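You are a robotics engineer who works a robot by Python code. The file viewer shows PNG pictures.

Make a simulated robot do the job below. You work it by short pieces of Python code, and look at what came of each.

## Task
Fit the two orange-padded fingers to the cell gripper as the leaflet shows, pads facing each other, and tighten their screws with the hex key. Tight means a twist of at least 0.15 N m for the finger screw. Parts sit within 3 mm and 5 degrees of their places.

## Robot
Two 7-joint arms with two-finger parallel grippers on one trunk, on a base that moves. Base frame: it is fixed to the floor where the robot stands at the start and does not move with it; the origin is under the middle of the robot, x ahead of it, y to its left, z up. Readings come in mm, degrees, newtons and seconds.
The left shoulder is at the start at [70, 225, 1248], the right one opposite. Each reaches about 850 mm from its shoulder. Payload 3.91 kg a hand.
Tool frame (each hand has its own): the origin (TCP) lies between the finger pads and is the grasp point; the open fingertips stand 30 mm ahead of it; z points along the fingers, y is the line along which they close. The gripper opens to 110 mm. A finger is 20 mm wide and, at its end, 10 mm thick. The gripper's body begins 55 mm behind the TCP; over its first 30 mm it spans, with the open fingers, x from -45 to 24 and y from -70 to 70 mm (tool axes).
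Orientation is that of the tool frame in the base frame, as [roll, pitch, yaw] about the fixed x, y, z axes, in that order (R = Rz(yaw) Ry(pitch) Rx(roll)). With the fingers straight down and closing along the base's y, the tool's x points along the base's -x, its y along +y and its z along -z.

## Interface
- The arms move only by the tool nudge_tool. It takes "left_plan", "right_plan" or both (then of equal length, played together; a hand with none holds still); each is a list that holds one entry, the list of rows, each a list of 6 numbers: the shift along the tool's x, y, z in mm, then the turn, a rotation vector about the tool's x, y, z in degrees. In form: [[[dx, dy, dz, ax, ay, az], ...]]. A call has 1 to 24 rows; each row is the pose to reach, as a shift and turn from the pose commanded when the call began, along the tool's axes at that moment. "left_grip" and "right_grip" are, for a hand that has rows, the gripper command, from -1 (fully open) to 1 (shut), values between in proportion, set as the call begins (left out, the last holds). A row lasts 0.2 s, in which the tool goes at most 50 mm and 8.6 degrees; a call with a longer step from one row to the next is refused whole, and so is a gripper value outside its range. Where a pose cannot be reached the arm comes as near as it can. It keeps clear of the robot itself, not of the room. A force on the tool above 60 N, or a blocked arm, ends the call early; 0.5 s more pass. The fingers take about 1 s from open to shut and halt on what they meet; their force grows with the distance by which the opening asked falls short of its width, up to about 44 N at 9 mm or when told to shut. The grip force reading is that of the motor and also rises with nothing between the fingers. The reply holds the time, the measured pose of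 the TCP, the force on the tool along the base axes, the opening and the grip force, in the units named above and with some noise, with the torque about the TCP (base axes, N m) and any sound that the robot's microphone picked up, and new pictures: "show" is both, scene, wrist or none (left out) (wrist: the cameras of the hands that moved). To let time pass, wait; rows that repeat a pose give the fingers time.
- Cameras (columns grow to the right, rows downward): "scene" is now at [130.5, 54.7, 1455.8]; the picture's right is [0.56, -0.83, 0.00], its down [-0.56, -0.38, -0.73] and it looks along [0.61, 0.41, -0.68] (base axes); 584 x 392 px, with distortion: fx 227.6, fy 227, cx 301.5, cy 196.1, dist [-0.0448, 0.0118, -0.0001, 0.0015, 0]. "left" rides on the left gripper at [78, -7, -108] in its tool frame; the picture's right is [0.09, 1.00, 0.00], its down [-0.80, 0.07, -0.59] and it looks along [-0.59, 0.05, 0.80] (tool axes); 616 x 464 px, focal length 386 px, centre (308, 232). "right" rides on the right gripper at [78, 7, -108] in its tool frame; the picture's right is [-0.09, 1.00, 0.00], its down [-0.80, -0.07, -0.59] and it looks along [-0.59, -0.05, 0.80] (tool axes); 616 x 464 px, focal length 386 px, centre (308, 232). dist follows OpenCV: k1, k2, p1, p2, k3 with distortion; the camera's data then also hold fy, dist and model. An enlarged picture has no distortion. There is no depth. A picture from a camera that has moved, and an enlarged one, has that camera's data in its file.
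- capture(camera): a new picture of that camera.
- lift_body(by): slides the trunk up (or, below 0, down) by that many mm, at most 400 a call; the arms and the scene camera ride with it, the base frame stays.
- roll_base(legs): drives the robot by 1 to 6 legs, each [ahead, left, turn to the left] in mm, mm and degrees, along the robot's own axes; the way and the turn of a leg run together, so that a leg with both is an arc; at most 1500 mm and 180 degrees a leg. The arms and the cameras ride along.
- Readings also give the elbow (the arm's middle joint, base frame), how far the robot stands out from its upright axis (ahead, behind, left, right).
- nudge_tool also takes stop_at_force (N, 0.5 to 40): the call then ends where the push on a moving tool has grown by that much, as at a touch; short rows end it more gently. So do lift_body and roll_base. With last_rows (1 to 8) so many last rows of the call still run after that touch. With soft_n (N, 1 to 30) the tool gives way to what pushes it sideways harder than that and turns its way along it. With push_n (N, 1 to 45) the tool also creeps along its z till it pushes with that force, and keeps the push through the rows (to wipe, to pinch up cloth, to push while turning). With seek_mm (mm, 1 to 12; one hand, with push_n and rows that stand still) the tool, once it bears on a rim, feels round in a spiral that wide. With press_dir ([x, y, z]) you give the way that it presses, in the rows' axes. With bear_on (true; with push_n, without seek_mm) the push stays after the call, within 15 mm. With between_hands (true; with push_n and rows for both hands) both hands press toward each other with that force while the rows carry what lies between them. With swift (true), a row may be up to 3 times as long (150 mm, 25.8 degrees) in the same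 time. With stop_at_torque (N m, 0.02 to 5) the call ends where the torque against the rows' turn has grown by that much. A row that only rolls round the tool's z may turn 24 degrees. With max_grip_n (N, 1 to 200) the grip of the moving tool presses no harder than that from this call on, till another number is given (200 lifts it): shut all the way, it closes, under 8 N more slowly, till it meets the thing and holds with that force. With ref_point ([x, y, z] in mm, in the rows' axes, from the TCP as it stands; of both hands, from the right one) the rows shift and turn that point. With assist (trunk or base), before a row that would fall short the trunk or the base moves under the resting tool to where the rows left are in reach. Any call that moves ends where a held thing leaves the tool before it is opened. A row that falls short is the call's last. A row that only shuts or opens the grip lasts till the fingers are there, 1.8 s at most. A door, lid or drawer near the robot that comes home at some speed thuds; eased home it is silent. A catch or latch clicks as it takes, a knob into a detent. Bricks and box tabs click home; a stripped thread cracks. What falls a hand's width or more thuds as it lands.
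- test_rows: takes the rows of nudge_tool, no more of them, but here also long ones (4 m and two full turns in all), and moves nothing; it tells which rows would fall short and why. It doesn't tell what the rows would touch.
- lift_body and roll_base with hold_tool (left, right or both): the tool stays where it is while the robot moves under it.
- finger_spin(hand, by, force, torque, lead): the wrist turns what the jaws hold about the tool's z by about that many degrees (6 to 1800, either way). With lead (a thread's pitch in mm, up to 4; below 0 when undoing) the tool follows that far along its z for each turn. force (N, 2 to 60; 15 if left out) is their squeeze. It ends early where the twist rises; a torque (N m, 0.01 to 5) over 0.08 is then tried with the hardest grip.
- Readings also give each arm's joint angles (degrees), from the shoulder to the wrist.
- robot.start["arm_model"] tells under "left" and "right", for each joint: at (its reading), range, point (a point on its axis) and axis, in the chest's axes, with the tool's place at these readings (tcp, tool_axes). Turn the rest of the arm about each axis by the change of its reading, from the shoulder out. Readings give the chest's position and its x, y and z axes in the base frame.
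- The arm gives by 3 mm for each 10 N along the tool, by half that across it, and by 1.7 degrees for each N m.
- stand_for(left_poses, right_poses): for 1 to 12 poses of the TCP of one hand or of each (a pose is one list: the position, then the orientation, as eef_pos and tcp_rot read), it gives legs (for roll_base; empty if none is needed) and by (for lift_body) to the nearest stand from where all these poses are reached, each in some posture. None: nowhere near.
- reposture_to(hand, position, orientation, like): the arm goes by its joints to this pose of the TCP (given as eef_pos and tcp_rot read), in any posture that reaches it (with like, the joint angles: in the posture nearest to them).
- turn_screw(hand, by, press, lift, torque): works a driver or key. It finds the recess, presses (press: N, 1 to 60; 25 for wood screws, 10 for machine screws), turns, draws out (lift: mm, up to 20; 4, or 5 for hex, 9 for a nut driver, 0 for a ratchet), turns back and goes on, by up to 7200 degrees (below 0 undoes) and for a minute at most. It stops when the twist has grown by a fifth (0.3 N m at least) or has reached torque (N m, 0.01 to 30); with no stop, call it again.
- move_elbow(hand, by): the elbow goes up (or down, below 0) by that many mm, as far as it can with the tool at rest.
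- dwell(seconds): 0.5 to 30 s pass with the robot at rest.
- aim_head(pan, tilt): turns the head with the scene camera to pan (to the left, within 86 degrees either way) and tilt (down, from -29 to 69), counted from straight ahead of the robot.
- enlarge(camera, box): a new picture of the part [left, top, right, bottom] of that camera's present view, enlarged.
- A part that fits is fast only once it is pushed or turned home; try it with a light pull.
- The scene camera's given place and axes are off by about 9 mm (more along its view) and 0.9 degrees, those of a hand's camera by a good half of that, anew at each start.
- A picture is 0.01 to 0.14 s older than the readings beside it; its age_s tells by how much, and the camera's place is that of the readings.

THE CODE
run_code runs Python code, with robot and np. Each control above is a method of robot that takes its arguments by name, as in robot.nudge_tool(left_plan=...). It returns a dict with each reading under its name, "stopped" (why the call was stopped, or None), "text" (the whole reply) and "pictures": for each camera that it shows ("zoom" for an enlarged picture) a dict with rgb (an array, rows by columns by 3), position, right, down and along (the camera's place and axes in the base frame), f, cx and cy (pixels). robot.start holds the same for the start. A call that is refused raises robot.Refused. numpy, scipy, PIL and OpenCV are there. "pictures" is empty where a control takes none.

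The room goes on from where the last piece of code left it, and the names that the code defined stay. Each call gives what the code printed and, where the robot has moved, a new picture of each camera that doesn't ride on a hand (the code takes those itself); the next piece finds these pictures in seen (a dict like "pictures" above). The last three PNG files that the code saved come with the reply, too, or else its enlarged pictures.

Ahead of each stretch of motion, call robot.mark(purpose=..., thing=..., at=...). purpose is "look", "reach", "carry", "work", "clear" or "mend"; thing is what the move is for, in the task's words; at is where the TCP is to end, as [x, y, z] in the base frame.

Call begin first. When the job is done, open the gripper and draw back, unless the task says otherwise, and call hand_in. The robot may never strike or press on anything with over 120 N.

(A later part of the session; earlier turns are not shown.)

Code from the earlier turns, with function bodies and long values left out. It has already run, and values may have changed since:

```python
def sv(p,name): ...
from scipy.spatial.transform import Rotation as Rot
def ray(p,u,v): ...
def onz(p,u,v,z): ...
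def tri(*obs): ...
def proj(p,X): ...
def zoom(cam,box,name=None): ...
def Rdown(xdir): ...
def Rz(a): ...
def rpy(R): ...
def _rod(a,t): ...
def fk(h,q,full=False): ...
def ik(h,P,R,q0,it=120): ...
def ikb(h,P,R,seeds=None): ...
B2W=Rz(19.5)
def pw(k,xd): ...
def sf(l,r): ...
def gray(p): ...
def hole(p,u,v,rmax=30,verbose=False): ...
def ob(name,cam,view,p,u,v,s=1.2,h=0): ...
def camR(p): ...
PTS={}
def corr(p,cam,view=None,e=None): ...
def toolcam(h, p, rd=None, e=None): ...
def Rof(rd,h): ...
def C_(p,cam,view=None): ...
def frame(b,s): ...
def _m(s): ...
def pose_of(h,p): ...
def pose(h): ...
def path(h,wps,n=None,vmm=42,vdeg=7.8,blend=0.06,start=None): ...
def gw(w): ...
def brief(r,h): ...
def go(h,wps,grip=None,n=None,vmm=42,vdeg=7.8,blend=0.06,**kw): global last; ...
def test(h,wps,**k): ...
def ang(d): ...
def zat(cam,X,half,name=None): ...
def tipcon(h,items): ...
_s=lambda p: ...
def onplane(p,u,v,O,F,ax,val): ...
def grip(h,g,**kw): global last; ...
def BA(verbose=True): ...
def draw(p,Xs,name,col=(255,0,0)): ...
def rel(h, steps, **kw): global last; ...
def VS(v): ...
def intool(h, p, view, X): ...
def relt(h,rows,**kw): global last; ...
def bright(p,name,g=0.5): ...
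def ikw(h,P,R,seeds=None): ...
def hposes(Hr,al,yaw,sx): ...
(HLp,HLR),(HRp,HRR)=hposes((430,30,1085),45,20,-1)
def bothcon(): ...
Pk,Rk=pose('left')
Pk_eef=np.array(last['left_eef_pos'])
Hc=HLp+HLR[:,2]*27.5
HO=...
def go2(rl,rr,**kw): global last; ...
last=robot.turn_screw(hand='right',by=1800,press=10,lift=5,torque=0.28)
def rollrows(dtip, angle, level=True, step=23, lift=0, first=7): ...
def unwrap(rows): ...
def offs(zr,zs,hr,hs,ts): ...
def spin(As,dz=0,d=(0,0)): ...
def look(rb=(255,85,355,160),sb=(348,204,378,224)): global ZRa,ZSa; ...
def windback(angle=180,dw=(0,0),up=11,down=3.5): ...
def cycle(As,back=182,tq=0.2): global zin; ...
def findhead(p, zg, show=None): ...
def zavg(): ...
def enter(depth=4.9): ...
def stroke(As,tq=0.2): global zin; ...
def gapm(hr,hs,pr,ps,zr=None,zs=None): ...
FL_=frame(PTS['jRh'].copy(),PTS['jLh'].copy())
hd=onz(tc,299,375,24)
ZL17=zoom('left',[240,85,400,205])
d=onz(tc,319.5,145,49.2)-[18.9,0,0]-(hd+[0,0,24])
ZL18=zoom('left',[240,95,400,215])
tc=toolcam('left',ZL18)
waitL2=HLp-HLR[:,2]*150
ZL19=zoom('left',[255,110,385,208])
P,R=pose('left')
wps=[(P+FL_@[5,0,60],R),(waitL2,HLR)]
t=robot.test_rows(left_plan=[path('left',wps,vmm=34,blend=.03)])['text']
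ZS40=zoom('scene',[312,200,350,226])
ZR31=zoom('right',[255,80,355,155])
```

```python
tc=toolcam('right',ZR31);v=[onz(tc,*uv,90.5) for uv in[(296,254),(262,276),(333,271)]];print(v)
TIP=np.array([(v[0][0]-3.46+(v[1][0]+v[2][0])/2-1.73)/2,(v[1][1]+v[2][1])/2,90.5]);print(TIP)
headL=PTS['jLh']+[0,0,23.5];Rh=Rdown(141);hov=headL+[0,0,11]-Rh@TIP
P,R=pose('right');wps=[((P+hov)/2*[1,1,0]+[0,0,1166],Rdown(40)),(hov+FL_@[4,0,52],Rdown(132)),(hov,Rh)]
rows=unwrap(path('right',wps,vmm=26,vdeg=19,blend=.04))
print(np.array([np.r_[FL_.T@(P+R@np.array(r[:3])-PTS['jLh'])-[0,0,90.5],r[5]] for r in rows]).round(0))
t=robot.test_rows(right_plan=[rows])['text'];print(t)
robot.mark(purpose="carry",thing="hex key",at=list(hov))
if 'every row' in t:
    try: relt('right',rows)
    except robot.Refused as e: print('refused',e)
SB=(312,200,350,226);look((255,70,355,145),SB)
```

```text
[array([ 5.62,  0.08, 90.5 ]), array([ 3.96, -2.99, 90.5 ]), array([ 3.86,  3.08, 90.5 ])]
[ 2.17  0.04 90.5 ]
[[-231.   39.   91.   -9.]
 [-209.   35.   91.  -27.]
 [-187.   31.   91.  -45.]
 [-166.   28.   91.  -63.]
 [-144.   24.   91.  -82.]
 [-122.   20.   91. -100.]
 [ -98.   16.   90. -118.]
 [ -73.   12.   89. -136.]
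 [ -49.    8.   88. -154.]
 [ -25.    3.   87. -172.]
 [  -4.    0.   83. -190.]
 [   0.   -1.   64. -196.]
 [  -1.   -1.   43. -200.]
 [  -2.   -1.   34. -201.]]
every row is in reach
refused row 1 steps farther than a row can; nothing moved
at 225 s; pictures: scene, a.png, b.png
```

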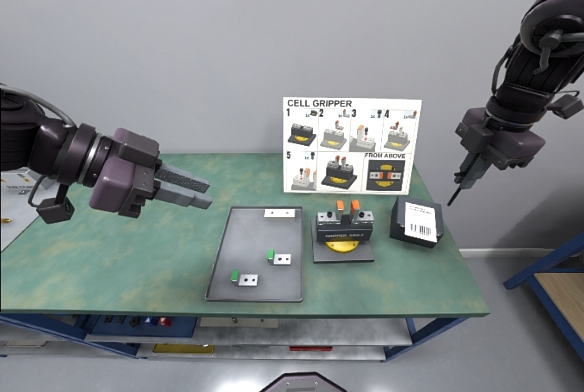

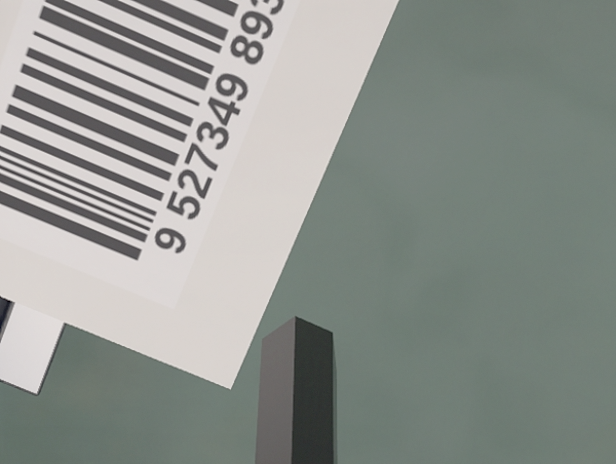

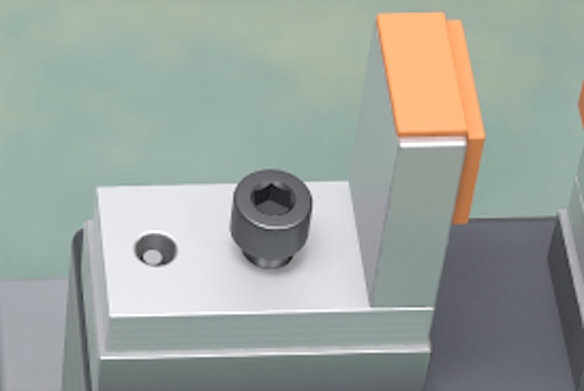

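```python
rows=unwrap(path('right',[(w[0],R) for w in wps],n=24,blend=.04))
tot=-((141-ang(R[:,0]))%360);Rl=Rdown(ang(R[:,0]));print(tot)
for i,r_ in enumerate(rows): r_[3:]=list(np.degrees(Rot.from_matrix(R.T@Rl@Rz(tot*(i+1)/24)).as_rotvec()))
rows=unwrap(rows)
print(np.array([np.r_[FL_.T@(P+R@np.array(r[:3])-PTS['jLh'])-[0,0,90.5],r[5]] for r in rows]).round(0)[-9:])
t=robot.test_rows(right_plan=[rows])['text'];print(t)
if 'every row' in t:
    try: relt('right',rows)
    except robot.Refused as e: print('refused',e)
look((255,70,355,145),SB)
```

```text
-201.11520542617495
[[ -40.    6.   88. -134.]
 [ -27.    4.   87. -142.]
 [ -15.    2.   87. -151.]
 [  -5.    0.   83. -159.]
 [  -0.   -1.   75. -168.]
 [   0.   -1.   63. -176.]
 [  -1.   -1.   50. -184.]
 [  -2.   -1.   39. -193.]
 [  -2.   -1.   34. -201.]]
every row is in reach
t 230.6 stopped None | pos [657.3, 381.4, 1108.0] rot [179.9, 0.3, 140.9] F [0.5, -0.9, -0.5] M [0.01, 0.01, 0.0] w 5.3 gf 43.8 q [137.0, 15.9, -131.2, 97.3, -59.1, 40.7, -132.5]
   >> right joints allow a turn about the tool's z of: [310.0, -50.0]
   moved (tool axes) [-230.67  -75.43   57.44] now [ 655.8   381.15 1108.02]
at 231 s; pictures: scene, a.png, b.png
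```

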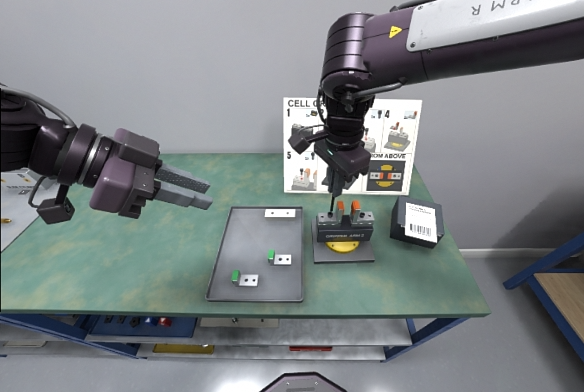

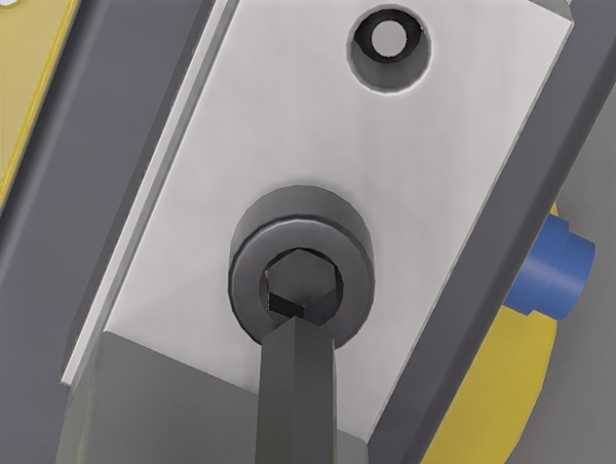

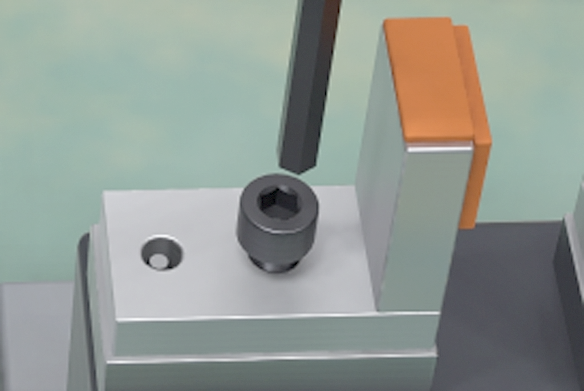

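```python
o=offs(ZRa,ZSa,(301,287),(280,202),(297,160));gapm((301,287),(280,202),(389,49),(160.5,254))
ztop=zavg()-o[2];print(ztop)
relt('right',[[o[0]*.6,o[1]*.6,(o[2]-2.2)*.4],[o[0],o[1],(o[2]-2.2)*.85],[o[0],o[1],o[2]-2.2]])
look((255,80,355,155),SB);print(zavg()-ztop,findhead(ZRa,90.5+max(0,zavg()-ztop),'a.png'))
```

```text
tip px [299.43 354.69] [ 654.83  381.96 1018.8 ] [ 653.22  383.58 1009.23] [1.1, 1.1] [1.18, 1.18] offset tool [2.3  0.23 9.57]
head-hole [18.65  0.01 12.7 ] [1.18, 1.18] [0.9, 0.9]
1099.0426422705468
t 231.5 stopped None | pos [654.9, 383.2, 1100.1] rot [179.9, 0.3, 140.9] F [-0.3, -0.3, 0.6] M [0.01, -0.01, 0.01] w 5.3 gf 44.1 q [136.2, 15.8, -131.1, 97.7, -58.6, 39.8, -131.8]
   >> right joints allow a turn about the tool's z of: [310.0, -50.0]
   moved (tool axes) [0.32 1.99 6.15] now [ 656.83  382.89 1101.87]
2.540344455549075 (array([0.4 , 0.45]), np.float64(71.03601471066244))
at 231 s; pictures: scene, b.png, a.png
```

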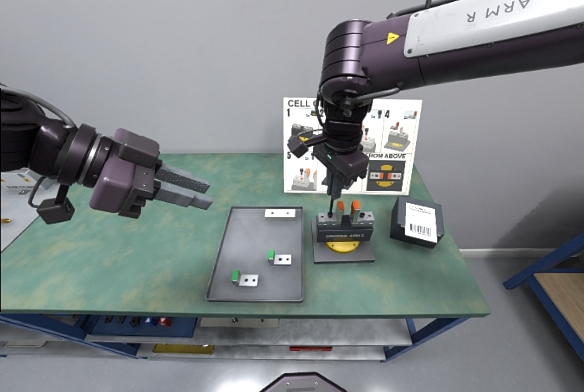

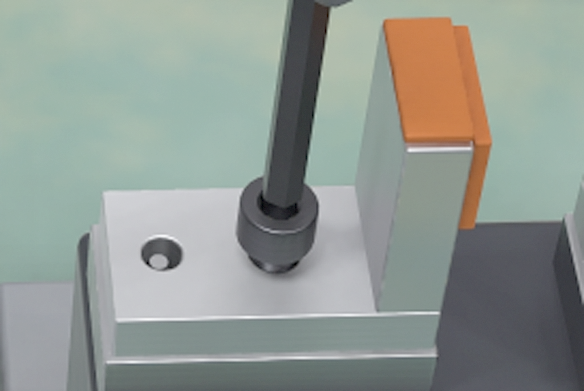

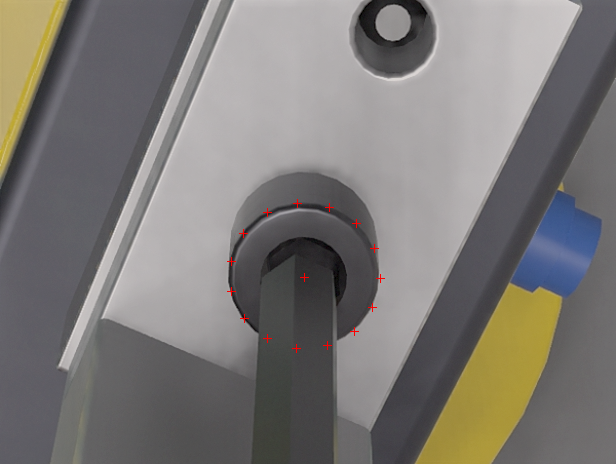

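```python
zin=ztop-4.7
FAST2=[8]+list(np.linspace(27,233,11))+[242]
if enter(4.7): stroke(FAST2)
look((255,80,355,155),SB)
```

```text
gap 2.5 aim [0.4  0.45] 71
t 232.8 stopped None | pos [656.5, 382.3, 1092.0] rot [179.8, 0.3, 141.1] F [0.3, -2.1, 11.0] M [-0.13, 0.08, 0.01] w 5.3 gf 44.2 q [135.0, 15.6, -131.4, 97.4, -58.1, 38.8, -131.9]
   >> right joints allow a turn about the tool's z of: [310.0, -50.0]
   moved (tool axes) [1.28 0.16 7.63] now [ 655.99  383.82 1094.23]
depth diff -0.6278627248368593
t 235.9 stopped None | pos [655.4, 386.4, 1091.7] rot [-179.8, -0.1, -101.2] F [0.7, -1.0, 7.6] M [-0.25, -0.04, -0.01] w 5.3 gf 44.0 q [115.6, 22.9, -104.8, 91.2, -85.3, 22.9, 99.4]
   >> right joints allow a turn about the tool's z of: [70.0, -290.0]
   moved (tool axes) [2.54 1.62 1.2 ] now [ 655.03  386.67 1093.03]
at 236 s; pictures: scene, a.png, b.png
```

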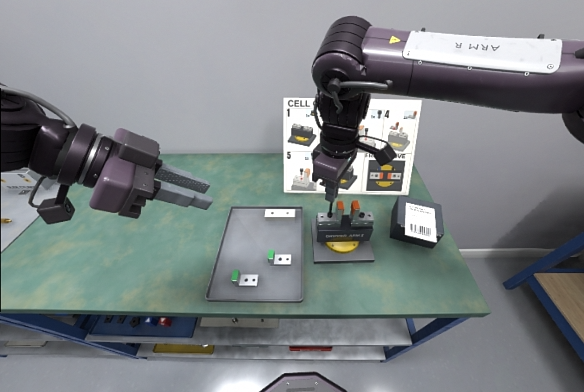

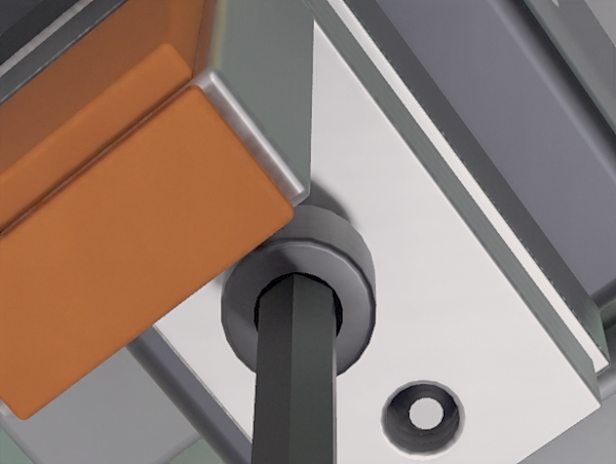

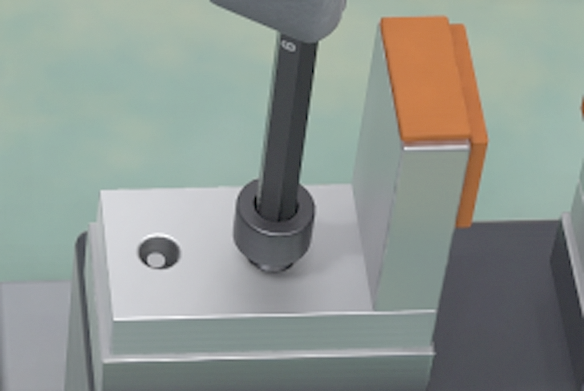

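```python
def enter(depth=4.9,g0=2.4):
    p=zoom('right',(255,80,355,155));gap=0.3*(zavg()-(zin+depth))+0.7*g0;d,s=findhead(p,90.5+gap);print('gap',round(gap,1),'aim',d,round(s))
    if s<25: return False
    rows=spin([-1,-1,-1,-1,0],d=d)
    if np.linalg.norm(d)>.9: rows[0][2]-=2.5;rows[1][2]-=2
    relt('right',rows,push_n=9);print('depth diff',zavg()-zin)
    return zavg()<zin+1.9
for i in range(4):
    windback(242,dw=(0,.3),up=11,down=1.5)
    if not(enter() and stroke(FAST2,0.15)): break
print('strokes',i+1);look((255,80,355,155),SB)
```

```text
t 239.1 stopped None | pos [655.4, 384.0, 1099.4] rot [-179.9, 0.1, 140.8] F [0.3, 0.7, -0.4] M [0.02, 0.01, 0.03] w 5.3 gf 43.7 q [134.7, 15.9, -130.2, 96.6, -59.9, 39.4, -132.6]
   >> right joints allow a turn about the tool's z of: [310.0, -50.0]
   moved (tool axes) [ 1.62 -2.36 -5.61] now [ 657.    384.65 1098.66]
gap 2.2 aim [-0.9  -1.35] 60
t 240.6 stopped None | pos [656.9, 383.5, 1092.0] rot [180.0, 0.2, 140.7] F [-0.6, -1.2, 10.5] M [-0.14, 0.06, 0.03] w 5.3 gf 44.2 q [134.0, 16.2, -130.3, 97.0, -59.5, 38.2, -132.3]
   >> right joints allow a turn about the tool's z of: [310.0, -50.0]
   moved (tool axes) [-1.06 -1.51  5.95] now [ 656.87  382.8  1092.72]
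depth diff -0.00502893624184253
t 243.6 stopped None | pos [655.2, 385.9, 1090.8] rot [-179.5, 0.0, -100.9] F [-0.4, -1.3, 7.8] M [-0.19, -0.03, 0.0] w 5.3 gf 43.9 q [115.3, 23.2, -104.6, 91.5, -85.2, 22.6, 99.4]
   >> right joints allow a turn about the tool's z of: [70.0, -290.0]
   moved (tool axes) [4.25 1.43 0.71] now [ 654.48  386.59 1092.01]
t 246.9 stopped None | pos [655.1, 381.2, 1096.7] rot [179.9, 0.1, 140.9] F [0.4, 0.1, -0.2] M [0.03, 0.0, 0.0] w 5.3 gf 43.7 q [134.8, 16.3, -130.1, 97.3, -59.7, 38.9, -132.4]
   >> right joints allow a turn about the tool's z of: [310.0, -50.0]
   moved (tool axes) [ 3.24 -2.45 -5.1 ] now [ 656.25  382.96 1097.13]
gap 1.9 aim [-0.85  0.3 ] 55
t 248.3 stopped None | pos [656.7, 382.9, 1089.0] rot [-180.0, 0.1, 140.9] F [-1.2, -0.9, 10.7] M [-0.15, 0.06, 0.02] w 5.3 gf 44.0 q [133.9, 16.1, -130.4, 96.9, -59.3, 38.3, -132.5]
   >> right joints allow a turn about the tool's z of: [310.0, -50.0]
   moved (tool axes) [-0.39  0.4   5.05] now [ 656.82  383.02 1092.08]
depth diff -0.8670339886648435
t 251.4 stopped None | pos [655.4, 385.2, 1089.2] rot [-179.9, 0.0, -100.9] F [0.2, -1.8, 8.4] M [-0.11, 0.03, 0.01] w 5.3 gf 44.3 q [115.1, 23.1, -104.6, 91.2, -85.3, 22.7, 99.2]
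   >> right joints allow a turn about the tool's z of: [70.0, -290.0]
   moved (tool axes) [3.75 1.37 1.25] now [ 654.77  386.45 1090.83]
t 254.7 stopped None | pos [655.8, 383.5, 1095.1] rot [179.9, 0.3, 140.7] F [-1.2, 0.7, -0.1] M [-0.04, 0.02, 0.0] w 5.3 gf 43.8 q [134.7, 16.2, -130.1, 97.1, -59.8, 38.9, -132.3]
   >> right joints allow a turn about the tool's z of: [310.0, -50.0]
   moved (tool axes) [ 2.51 -2.54 -4.34] now [ 656.79  383.52 1095.17]
gap 1.7 aim [-1.   -0.65] 50
t 256.0 stopped None | pos [656.0, 382.6, 1089.8] rot [179.9, 0.0, 140.9] F [-0.8, 0.5, 10.4] M [-0.03, 0.06, 0.04] w 5.3 gf 43.6 q [134.0, 16.4, -130.4, 97.1, -59.3, 38.2, -132.6]
   >> right joints allow a turn about the tool's z of: [310.0, -50.0]
   moved (tool axes) [0.2  0.04 5.44] now [ 656.67  383.68 1089.73]
depth diff -0.2474517970404122
t 259.0 stopped None | pos [655.0, 386.0, 1089.7] rot [-179.7, 0.1, -100.9] F [0.1, -1.5, 7.6] M [-0.09, 0.01, 0.04] w 5.3 gf 44.3 q [115.2, 23.2, -104.6, 91.4, -85.2, 22.5, 99.4]
   >> right joints allow a turn about the tool's z of: [70.0, -290.0]
   moved (tool axes) [2.55 2.02 0.86] now [ 655.96  386.86 1088.87]
t 262.3 stopped None | pos [656.7, 382.8, 1095.5] rot [-179.8, 0.2, 141.0] F [-1.1, -0.5, 0.1] M [-0.01, 0.01, -0.01] w 5.3 gf 44.0 q [134.9, 16.0, -130.3, 97.0, -59.7, 39.2, -132.5]
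   >> right joints allow a turn about the tool's z of: [310.0, -50.0]
   moved (tool axes) [ 2.93 -1.03 -7.55] now [ 656.37  383.79 1096.43]
gap 2.2 aim [-0.3 -0.1] 66
t 263.6 stopped None | pos [656.3, 383.2, 1088.5] rot [-180.0, 0.3, 140.8] F [-0.5, -2.4, 10.1] M [-0.16, 0.0, 0.04] w 5.3 gf 44.2 q [133.9, 15.9, -130.5, 97.0, -59.2, 38.3, -132.3]
   >> right joints allow a turn about the tool's z of: [310.0, -50.0]
   moved (tool axes) [-0.21  0.22  6.9 ] now [ 656.69  383.81 1089.52]
depth diff -0.27419438290212383
t 266.7 stopped None | pos [654.6, 385.9, 1088.0] rot [-179.8, 0.1, -100.9] F [0.5, -1.4, 8.0] M [-0.13, -0.02, 0.02] w 5.3 gf 44.3 q [114.9, 23.3, -104.4, 91.5, -85.2, 22.3, 99.3]
   >> right joints allow a turn about the tool's z of: [70.0, -290.0]
   moved (tool axes) [3.92 0.55 0.1 ] now [ 653.99  386.71 1089.41]
strokes 4
at 267 s; pictures: scene, a.png, b.png
```

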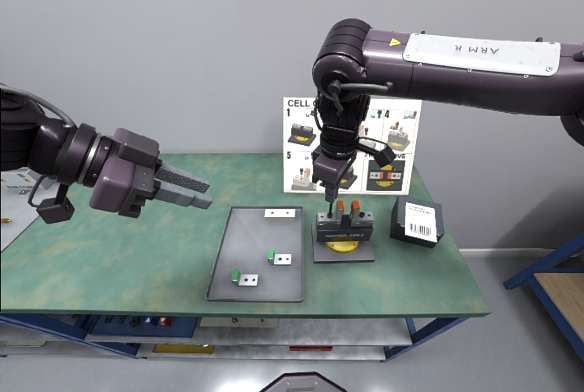

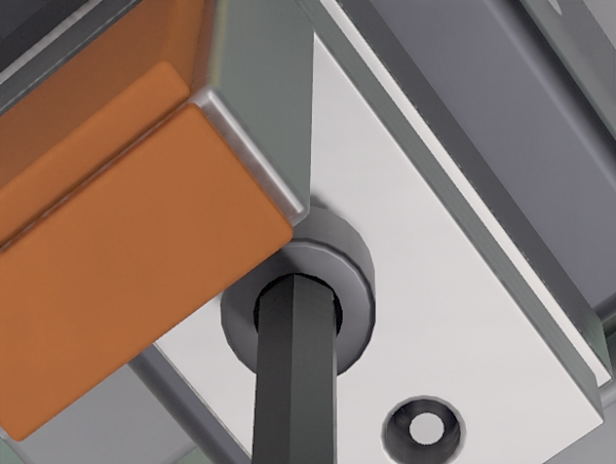

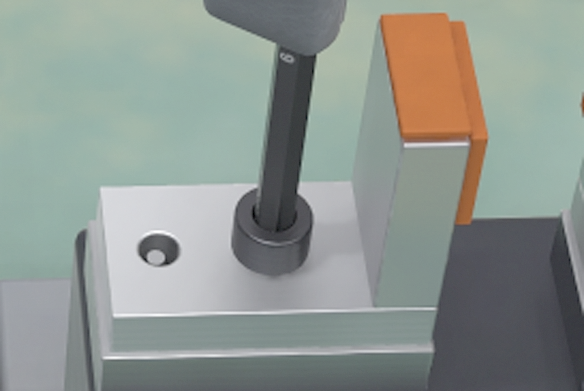

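```python
gapm((298,312),(273.5,215),(423,431),(158,249))
SLOW2=list(np.linspace(8,242,24))
windback(242,dw=(0,.1),up=11,down=1.5)
if enter(): stroke(SLOW2,0.13)
look((255,80,355,155),SB)
```

```text
head-hole [18.45 -0.26  8.75] [0.47, 0.47] [0.36, 0.36]
t 269.8 stopped None | pos [656.4, 382.5, 1094.8] rot [-179.9, 0.1, 140.7] F [-0.4, 0.4, 0.2] M [0.04, 0.01, 0.03] w 5.3 gf 43.7 q [134.5, 16.0, -130.2, 97.0, -59.7, 38.9, -132.4]
   >> right joints allow a turn about the tool's z of: [310.0, -50.0]
   moved (tool axes) [ 1.31 -1.77 -6.06] now [ 655.46  385.07 1095.48]
gap 2.1 aim [-0.8 -0.4] 51
t 271.1 stopped None | pos [656.4, 381.5, 1087.9] rot [180.0, -0.3, 141.1] F [-2.2, -0.3, 8.2] M [-0.05, 0.09, 0.03] w 5.3 gf 43.6 q [133.8, 16.4, -130.6, 97.1, -58.9, 38.2, -132.8]
   >> right joints allow a turn about the tool's z of: [310.0, -50.0]
   moved (tool axes) [-2.82 -0.31  6.74] now [ 657.45  383.02 1088.74]
depth diff -0.3841466391954782
t 276.3 stopped None | pos [655.2, 385.4, 1087.6] rot [-179.7, 0.3, -100.8] F [0.3, -1.3, 7.3] M [-0.09, 0.01, 0.14] w 5.3 gf 44.9 q [114.8, 23.5, -104.3, 91.6, -85.2, 22.0, 99.4]
   >> right joints allow a turn about the tool's z of: [70.0, -290.0]
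   moved (tool axes) [ 2.96  2.43 -0.36] now [ 656.66  386.76 1089.12]
at 276 s; pictures: scene, a.png, b.png
```

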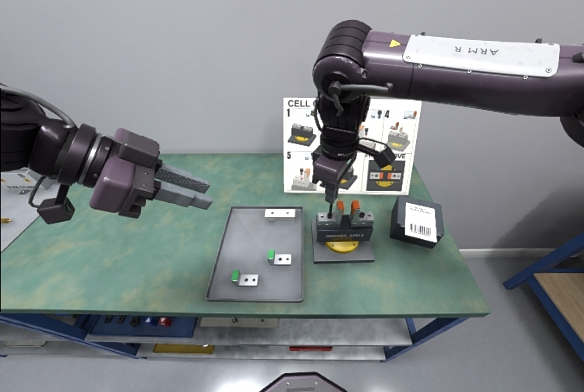

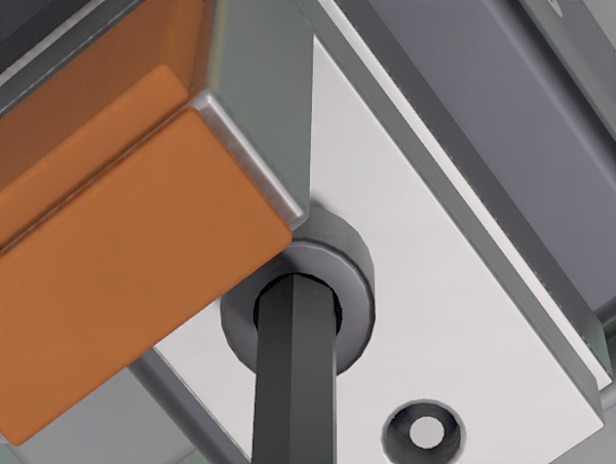

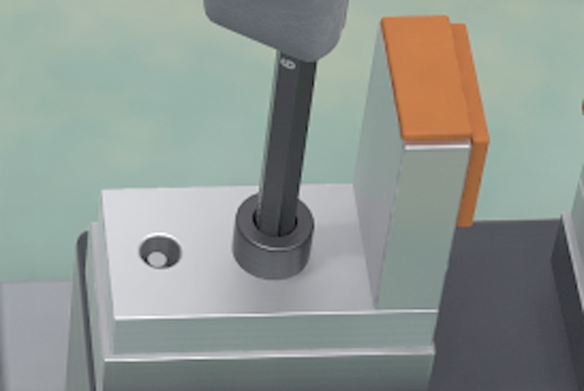

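```python
relt('right',spin([2,4,6,8,10,12]),push_n=8,stop_at_torque=0.22)
```

```text
t 277.8 stopped None | pos [655.1, 385.8, 1087.0] rot [-180.0, 0.1, -112.6] F [0.4, -2.5, 7.8] M [0.05, -0.13, 0.26] w 5.3 gf 44.1 q [114.9, 23.3, -104.7, 91.3, -85.0, 22.4, 110.9]
   >> right joints allow a turn about the tool's z of: [60.0, -300.0]
   moved (tool axes) [0.26 0.55 0.25] now [ 656.07  386.61 1088.87]
at 278 s; pictures: scene
```

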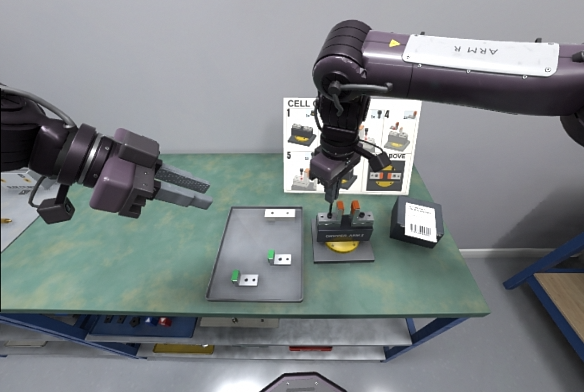

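```python
PR,RR=pose('right');(hlP,hlR),(hrP,hrR)=HO
robot.mark(purpose="clear",thing="finger screw",at=list(PR+[0,0,55]))
u=RR.T@FL_[:,0]
relt('right',[[0,0,-1.5,0,0,-4.5],[0,0,-8,0,0,-4.5],[u[0],u[1],-25,0,0,-4.5],[3*u[0],3*u[1],-48,0,0,-4.5],[8*u[0],8*u[1],-62,0,0,-4.5]])
ZR32=zoom('right',[195,40,415,205]);bright(ZR32,'c.png',.7)
robot.mark(purpose="carry",thing="hex key",at=list(hrP))
rr=path('right',[(hrP,hrR)],vmm=25,vdeg=7);rl=path('left',[(hlP-hlR[:,2]*32,hlR)],n=len(rr))
go2(rl,rr)
ZR33=zoom('right',[230,30,510,241]);bright(ZR33,'a.png',.7)
ZS41=zat('scene',Hc-HLR[:,2]*15,48,'b.png')
ZL20=zoom('left',[170,30,470,256])
```

```text
t 279.3 stopped None | pos [652.4, 393.7, 1148.0] rot [-180.0, 0.2, -108.6] F [0.2, 0.0, -0.2] M [-0.02, -0.01, -0.02] w 5.3 gf 44.3 q [132.8, 17.1, -119.4, 90.8, -74.9, 40.1, 109.2]
   >> right joints allow a turn about the tool's z of: [60.0, -300.0]
   moved (tool axes) [ -6.06   4.98 -59.08] now [ 653.62  394.07 1147.95]
9 every row is in reach
t 281.6 stopped None | pos [521.7, 502.3, 1124.7] rot [-180.0, 45.0, 132.2] F [0.1, -0.5, 0.1] M [-0.02, 0.01, 0.0] w 25.7 gf 0.0 q [112.7, 66.2, -100.4, 132.3, -45.3, 13.0, 96.2]
   >> left joints allow a turn about the tool's z of: [270.0, -70.0]
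   >> right joints allow a turn about the tool's z of: [30.0, -350.0]
t 281.6 stopped None | pos [577.0, 444.8, 1121.1] rot [135.0, 0.1, -138.1] F [0.3, -0.8, 0.3] M [0.0, 0.02, 0.04] w 5.3 gf 44.6 q [106.0, 41.1, -97.9, 103.1, -50.7, 41.7, 150.2]
   >> left joints allow a turn about the tool's z of: [270.0, -70.0]
   >> right joints allow a turn about the tool's z of: [30.0, -350.0]
[ 521.45  502.23 1124.34] [ 576.18  445.31 1123.33]
at 282 s; pictures: scene, c.png, a.png, b.png
```

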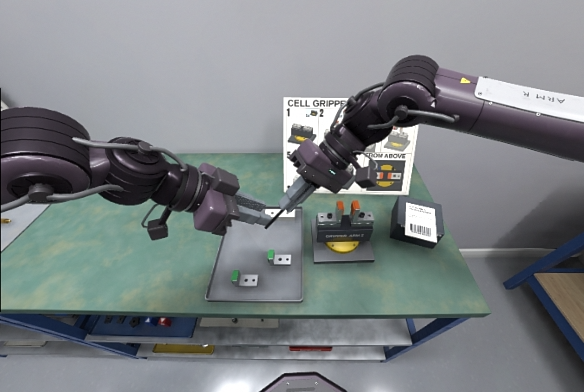

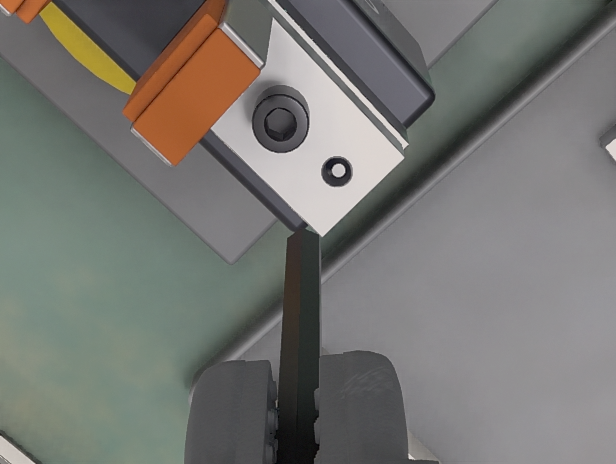

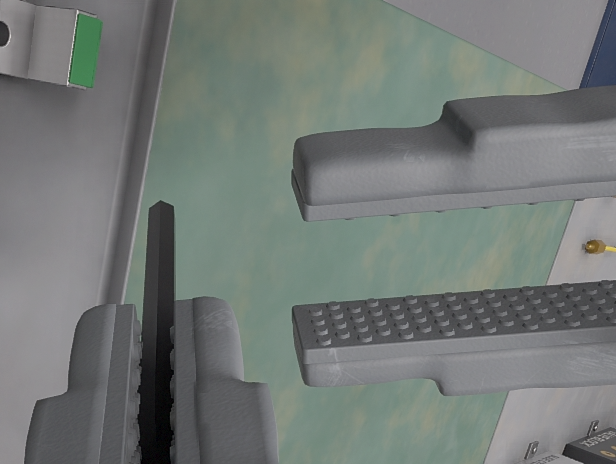

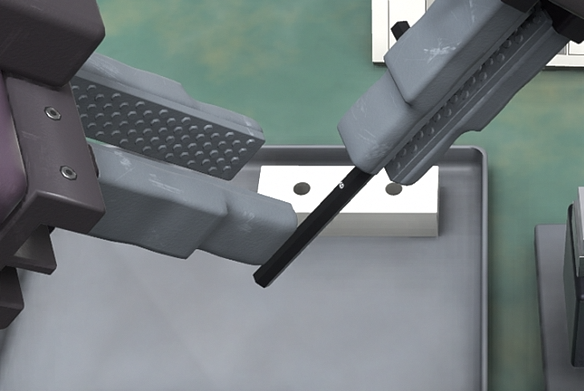

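```python
PL,RL=pose('left');PR,RR=pose('right');c=(PL+RL@[0,0,30]-PR)@RR;print(c)
tc=toolcam('right',ZR33);q=[onz(tc,304,349,c[2]-10),onz(tc,303,221,c[2]-10),onz(tc,293,305,c[2]+10)];print(q,onz(tc,161.5,201,90.5))
mid=(q[0]+q[1])/2;dR=np.array([1.4-mid[0],-2.8-mid[1],54.8-c[2]]);d=RL.T@RR@dR;print(d)
robot.mark(purpose="reach",thing="hex key",at=list(PL+RL@d))
relt('left',[list(d*t) for t in(.2,.55,.87,1)])
ZR34=zoom('right',[200,70,420,236]);bright(ZR34,'a.png',.7)
ZL21=zoom('left',[170,60,470,286]);bright(ZL21,'b.png',.7)
```

```text
[ 2.67 26.44 55.15]
[array([-11.07,  28.4 ,  45.15]), array([16.39, 28.11, 45.15]), array([-11.45,  28.42,  65.15])] [ 5.43  0.23 90.5 ]
[-0.35  1.27 31.05]
t 282.8 stopped None | pos [538.8, 486.2, 1102.0] rot [-180.0, 45.0, 132.2] F [0.3, -0.7, 0.5] M [-0.02, 0.0, 0.01] w 25.7 gf 0.1 q [108.8, 61.0, -101.6, 130.0, -42.4, 8.3, 95.7]
   >> left joints allow a turn about the tool's z of: [270.0, -80.0]
   moved (tool axes) [-1.38  0.92 32.93] now [ 538.38  484.86 1102.  ]
at 283 s; pictures: scene, a.png, b.png
```

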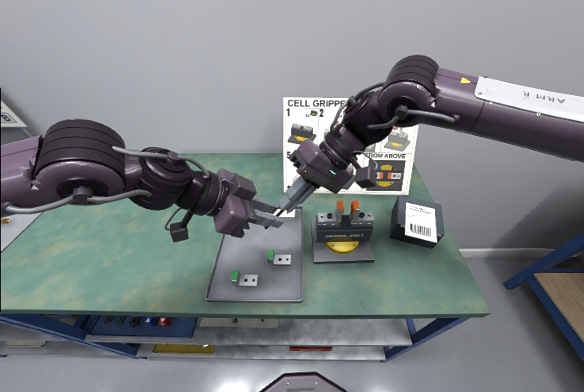

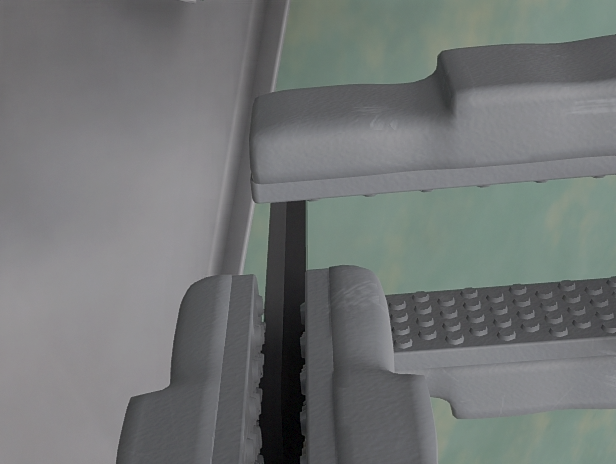

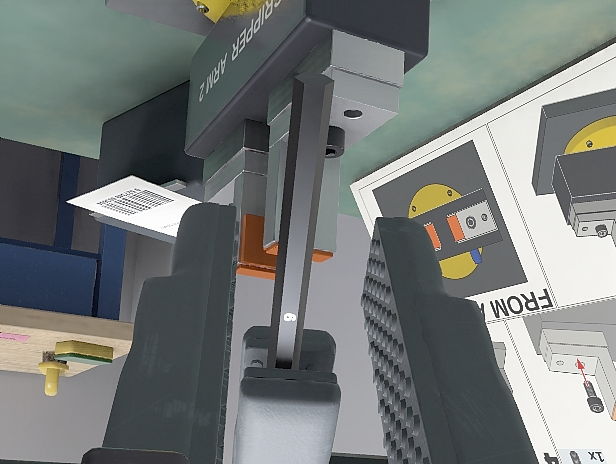

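```python
print(onz(toolcam('right',ZR34),252,203,45),onz(toolcam('left',ZL21),290,317,22.5))
relt('left',[[0,-1.2,-1.7]]*5,left_grip=1,max_grip_n=22);brief(last,'right')
if 4<last['left_width']<8:
    PR,RR=pose('right');robot.mark(purpose="clear",thing="hex key",at=list(PR-RR[:,2]*70))
    grip('right',gw(30))
    relt('right',[[0,0,-z] for z in (10,32,56,70)])
ZL22=zoom('left',[170,60,470,286]);bright(ZL22,'a.png',.7)
ZS42=zat('scene',Hc-HLR[:,0]*25,48,'b.png')
```

```text
[14.04 -4.05 45.  ] [-10.26  -1.6   22.5 ]
t 284.3 stopped None | pos [536.1, 486.3, 1105.0] rot [-179.6, 45.0, 132.3] F [-0.5, -1.2, 0.5] M [-0.04, -0.03, -0.01] w 5.7 gf 35.2 q [108.9, 61.3, -101.3, 130.2, -42.6, 8.8, 96.0]
   >> left_mean force: [-0.18, -0.42, 0.2]
   >> right_mean force: [0.24, 0.35, -0.59]
   >> left joints allow a turn about the tool's z of: [270.0, -80.0]
   moved (tool axes) [-0.41 -0.84 -1.79] now [ 537.1   485.02 1103.56]
t 284.3 stopped None | pos [577.2, 444.9, 1120.8] rot [135.0, 0.3, -138.1] F [0.1, 1.6, 0.2] M [0.0, -0.04, -0.06] w 5.3 gf 44.4 q [106.0, 41.0, -97.9, 103.1, -50.7, 41.6, 150.3]
   >> left_mean force: [-0.18, -0.42, 0.2]
   >> right_mean force: [0.24, 0.35, -0.59]
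   >> left joints allow a turn about the tool's z of: [270.0, -80.0]
t 286.0 stopped None | pos [577.0, 444.7, 1120.6] rot [135.0, 0.2, -138.1] F [0.6, -0.3, 0.0] M [0.01, 0.01, -0.02] w 30.2 gf 0.1 q [105.9, 41.0, -97.9, 103.1, -50.7, 41.6, 150.3]
   >> left_mean force: [-0.25, -0.24, 0.12]
   >> right_mean force: [0.02, 0.4, 0.08]
   >> right joints allow a turn about the tool's z of: [30.0, -350.0]
t 287.1 stopped None | pos [606.6, 406.5, 1172.4] rot [134.9, 0.3, -138.2] F [0.2, -0.1, 0.3] M [0.01, -0.01, -0.04] w 30.2 gf 0.1 q [112.5, 44.9, -97.6, 99.3, -58.4, 50.5, 145.0]
   >> right joints allow a turn about the tool's z of: [30.0, -350.0]
   moved (tool axes) [  2.4    1.56 -72.49] now [ 607.82  406.19 1175.18]
at 287 s; pictures: scene, a.png, b.png
```

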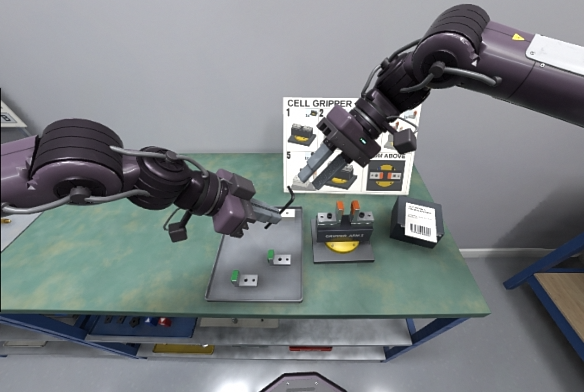

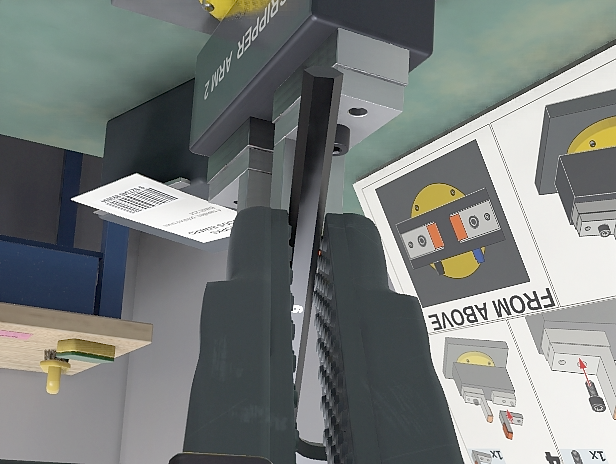

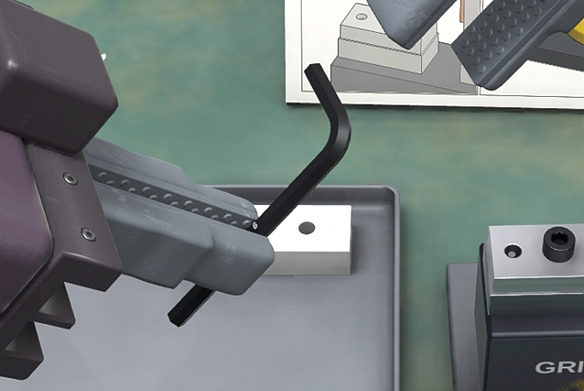

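```python
robot.mark(purpose="carry",thing="hex key",at=list(Pk))
wps=[(Pk+[0,0,62],Rk),(Pk+[0,0,10],Rk)]
t=robot.test_rows(left_plan=[path('left',wps,vmm=30)])['text'];print(t)
if 'every row' in t:
    go('left',wps,vmm=30)
    g=(pose('left')[0][2]-Pk[2]+last['left_eef_pos'][2]-Pk_eef[2])/2;print(g)
    relt('left',[[0,0,z] for z in np.linspace(3,g+4,6)],stop_at_force=3)
ZL23=zoom('left',[170,60,470,286]);bright(ZL23,'a.png',.7)
ZS43=zoom('scene',[210,228,280,275],'b.png')
```

```text
every row is in reach
t 290.3 stopped None | pos [532.1, 573.6, 924.0] rot [-179.8, 0.0, -158.5] F [0.1, 0.4, 0.2] M [-0.02, 0.02, -0.04] w 5.9 gf 23.2 q [101.4, 32.8, -115.3, 103.9, -69.0, 4.6, 159.1]
   >> left joints allow a turn about the tool's z of: [340.0, -10.0]
   cam-pose [534.04 572.63 924.14] err [-0.29  0.34 -1.15] rot err [-0.2  -0.15 -0.23]
8.926545400558894
t 292.2 stopped stopped in row 6 (left hand): the force on the tool changed by as much as was asked; the commanded pose now lies on the row's line, as far along as the tool got | pos [535.2, 574.6, 914.2] rot [-179.9, 0.0, -158.7] F [0.3, 0.4, -0.8] M [0.01, 0.01, 0.02] w 5.9 gf 22.8 q [100.2, 32.5, -115.6, 103.2, -68.3, 3.7, 158.8]
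   >> left joints allow a turn about the tool's z of: [340.0, -20.0]
   >> stopped in row 6 (left hand): the force on the tool changed by as much as was asked; the commanded pose now lies on the row's line, as far along as the tool got
   moved (tool axes) [ 0.9  -0.14  8.59] now [533.26 572.14 915.55]
at 292 s; pictures: scene, a.png, b.png
```

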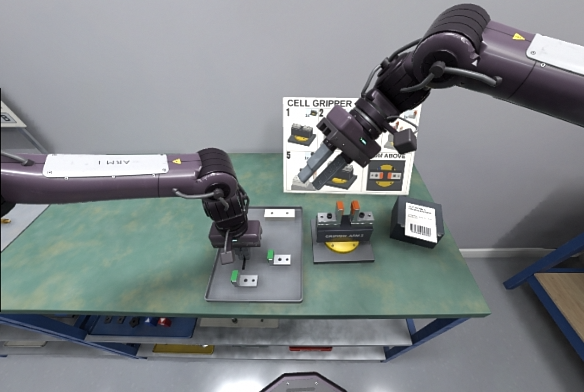

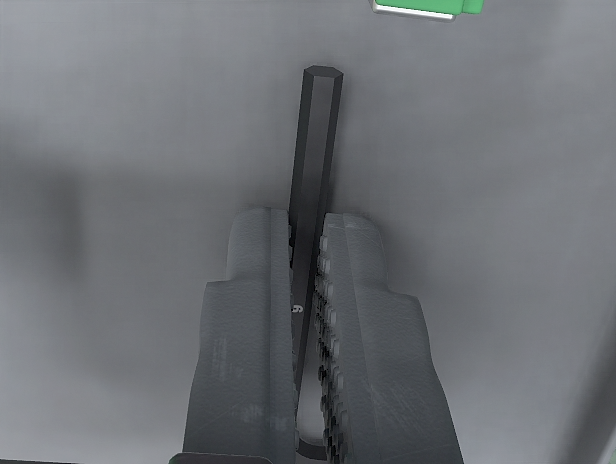

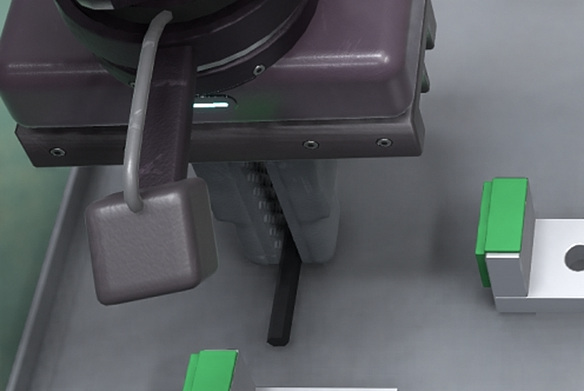

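```python
PL,RL=pose('left');PR,RR=pose('right')
endL=PL+B2W@[-50,60,190];endR=PR+B2W@[-70,-130,45]
robot.mark(purpose="clear",thing="hex key",at=list(endL))
grip('left',gw(26),max_grip_n=200)
rl=path('left',[(PL+[0,0,70],RL),(endL,Rdown(190))],vmm=34);rr=path('right',[(endR,RR)],n=len(rl))
go2(rl,rr,left_grip=-1,right_grip=-1)
ZS44=zoom('scene',[308,192,380,240],'a.png');ZS45=zoom('scene',[200,185,450,310],'b.png')
s=C_(ZS44,'scene');zj=PTS['jRh'][2]
draw(s,[PTS[n]+[0,0,18] for n in('jLh','jRh')]+[PTS[n] for n in('LFL','LFR','RFL','RFR')],'c.png')
```

```text
t 292.9 stopped None | pos [532.8, 572.4, 915.2] rot [-179.9, -0.1, -158.4] F [-0.4, 0.5, 0.1] M [0.0, 0.02, -0.01] w 25.9 gf 0.1 q [100.1, 32.5, -115.6, 103.3, -68.3, 3.6, 158.9]
   >> left_mean force: [0.21, 0.0, 0.16]
   >> right_mean force: [-0.2, -0.1, -0.19]
   >> left joints allow a turn about the tool's z of: [340.0, -20.0]
8 every row is in reach
t 295.7 stopped None | pos [470.9, 611.5, 1105.8] rot [179.8, 0.2, -169.6] F [0.2, -0.1, -0.8] M [0.0, 0.0, 0.02] w 110.0 gf 0.0 q [139.6, 43.3, -124.2, 120.2, -75.1, 30.4, 148.5]
   >> left joints allow a turn about the tool's z of: [320.0, -20.0]
   >> right joints allow a turn about the tool's z of: [40.0, -310.0]
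t 295.7 stopped None | pos [582.7, 260.7, 1217.1] rot [134.7, 0.2, -138.5] F [-0.2, -1.2, -0.6] M [0.03, -0.01, -0.02] w 109.8 gf 0.1 q [129.3, 66.8, -103.5, 111.7, -75.0, 61.4, 132.8]
   >> left joints allow a turn about the tool's z of: [320.0, -20.0]
   >> right joints allow a turn about the tool's z of: [40.0, -310.0]
[ 470.97  608.94 1106.39] [ 583.95  261.91 1218.94]
at 296 s; pictures: scene, a.png, b.png, c.png
```

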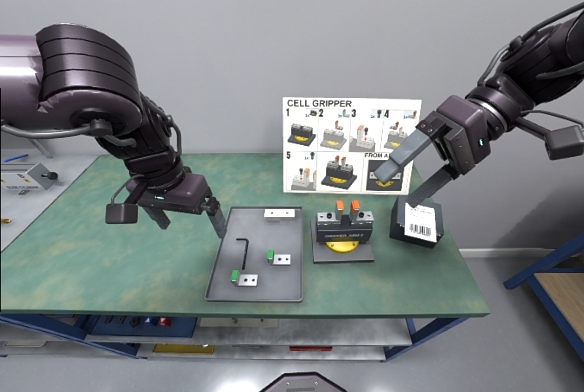

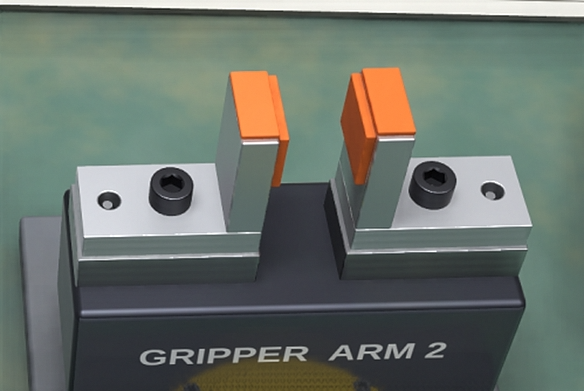

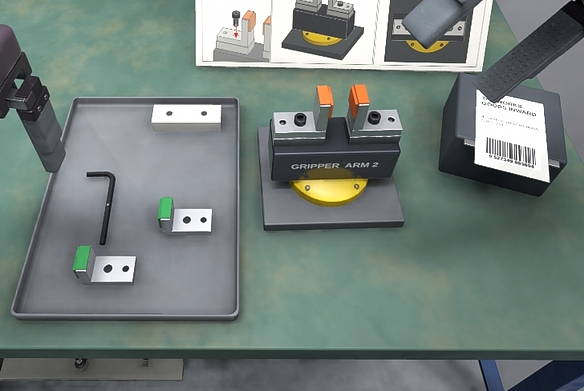

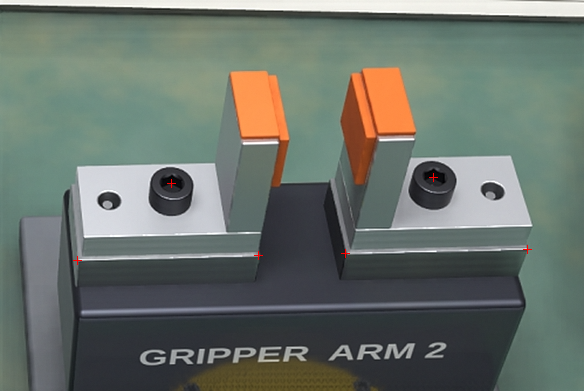

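Request:
hand_in()

```text
Handed in.
```

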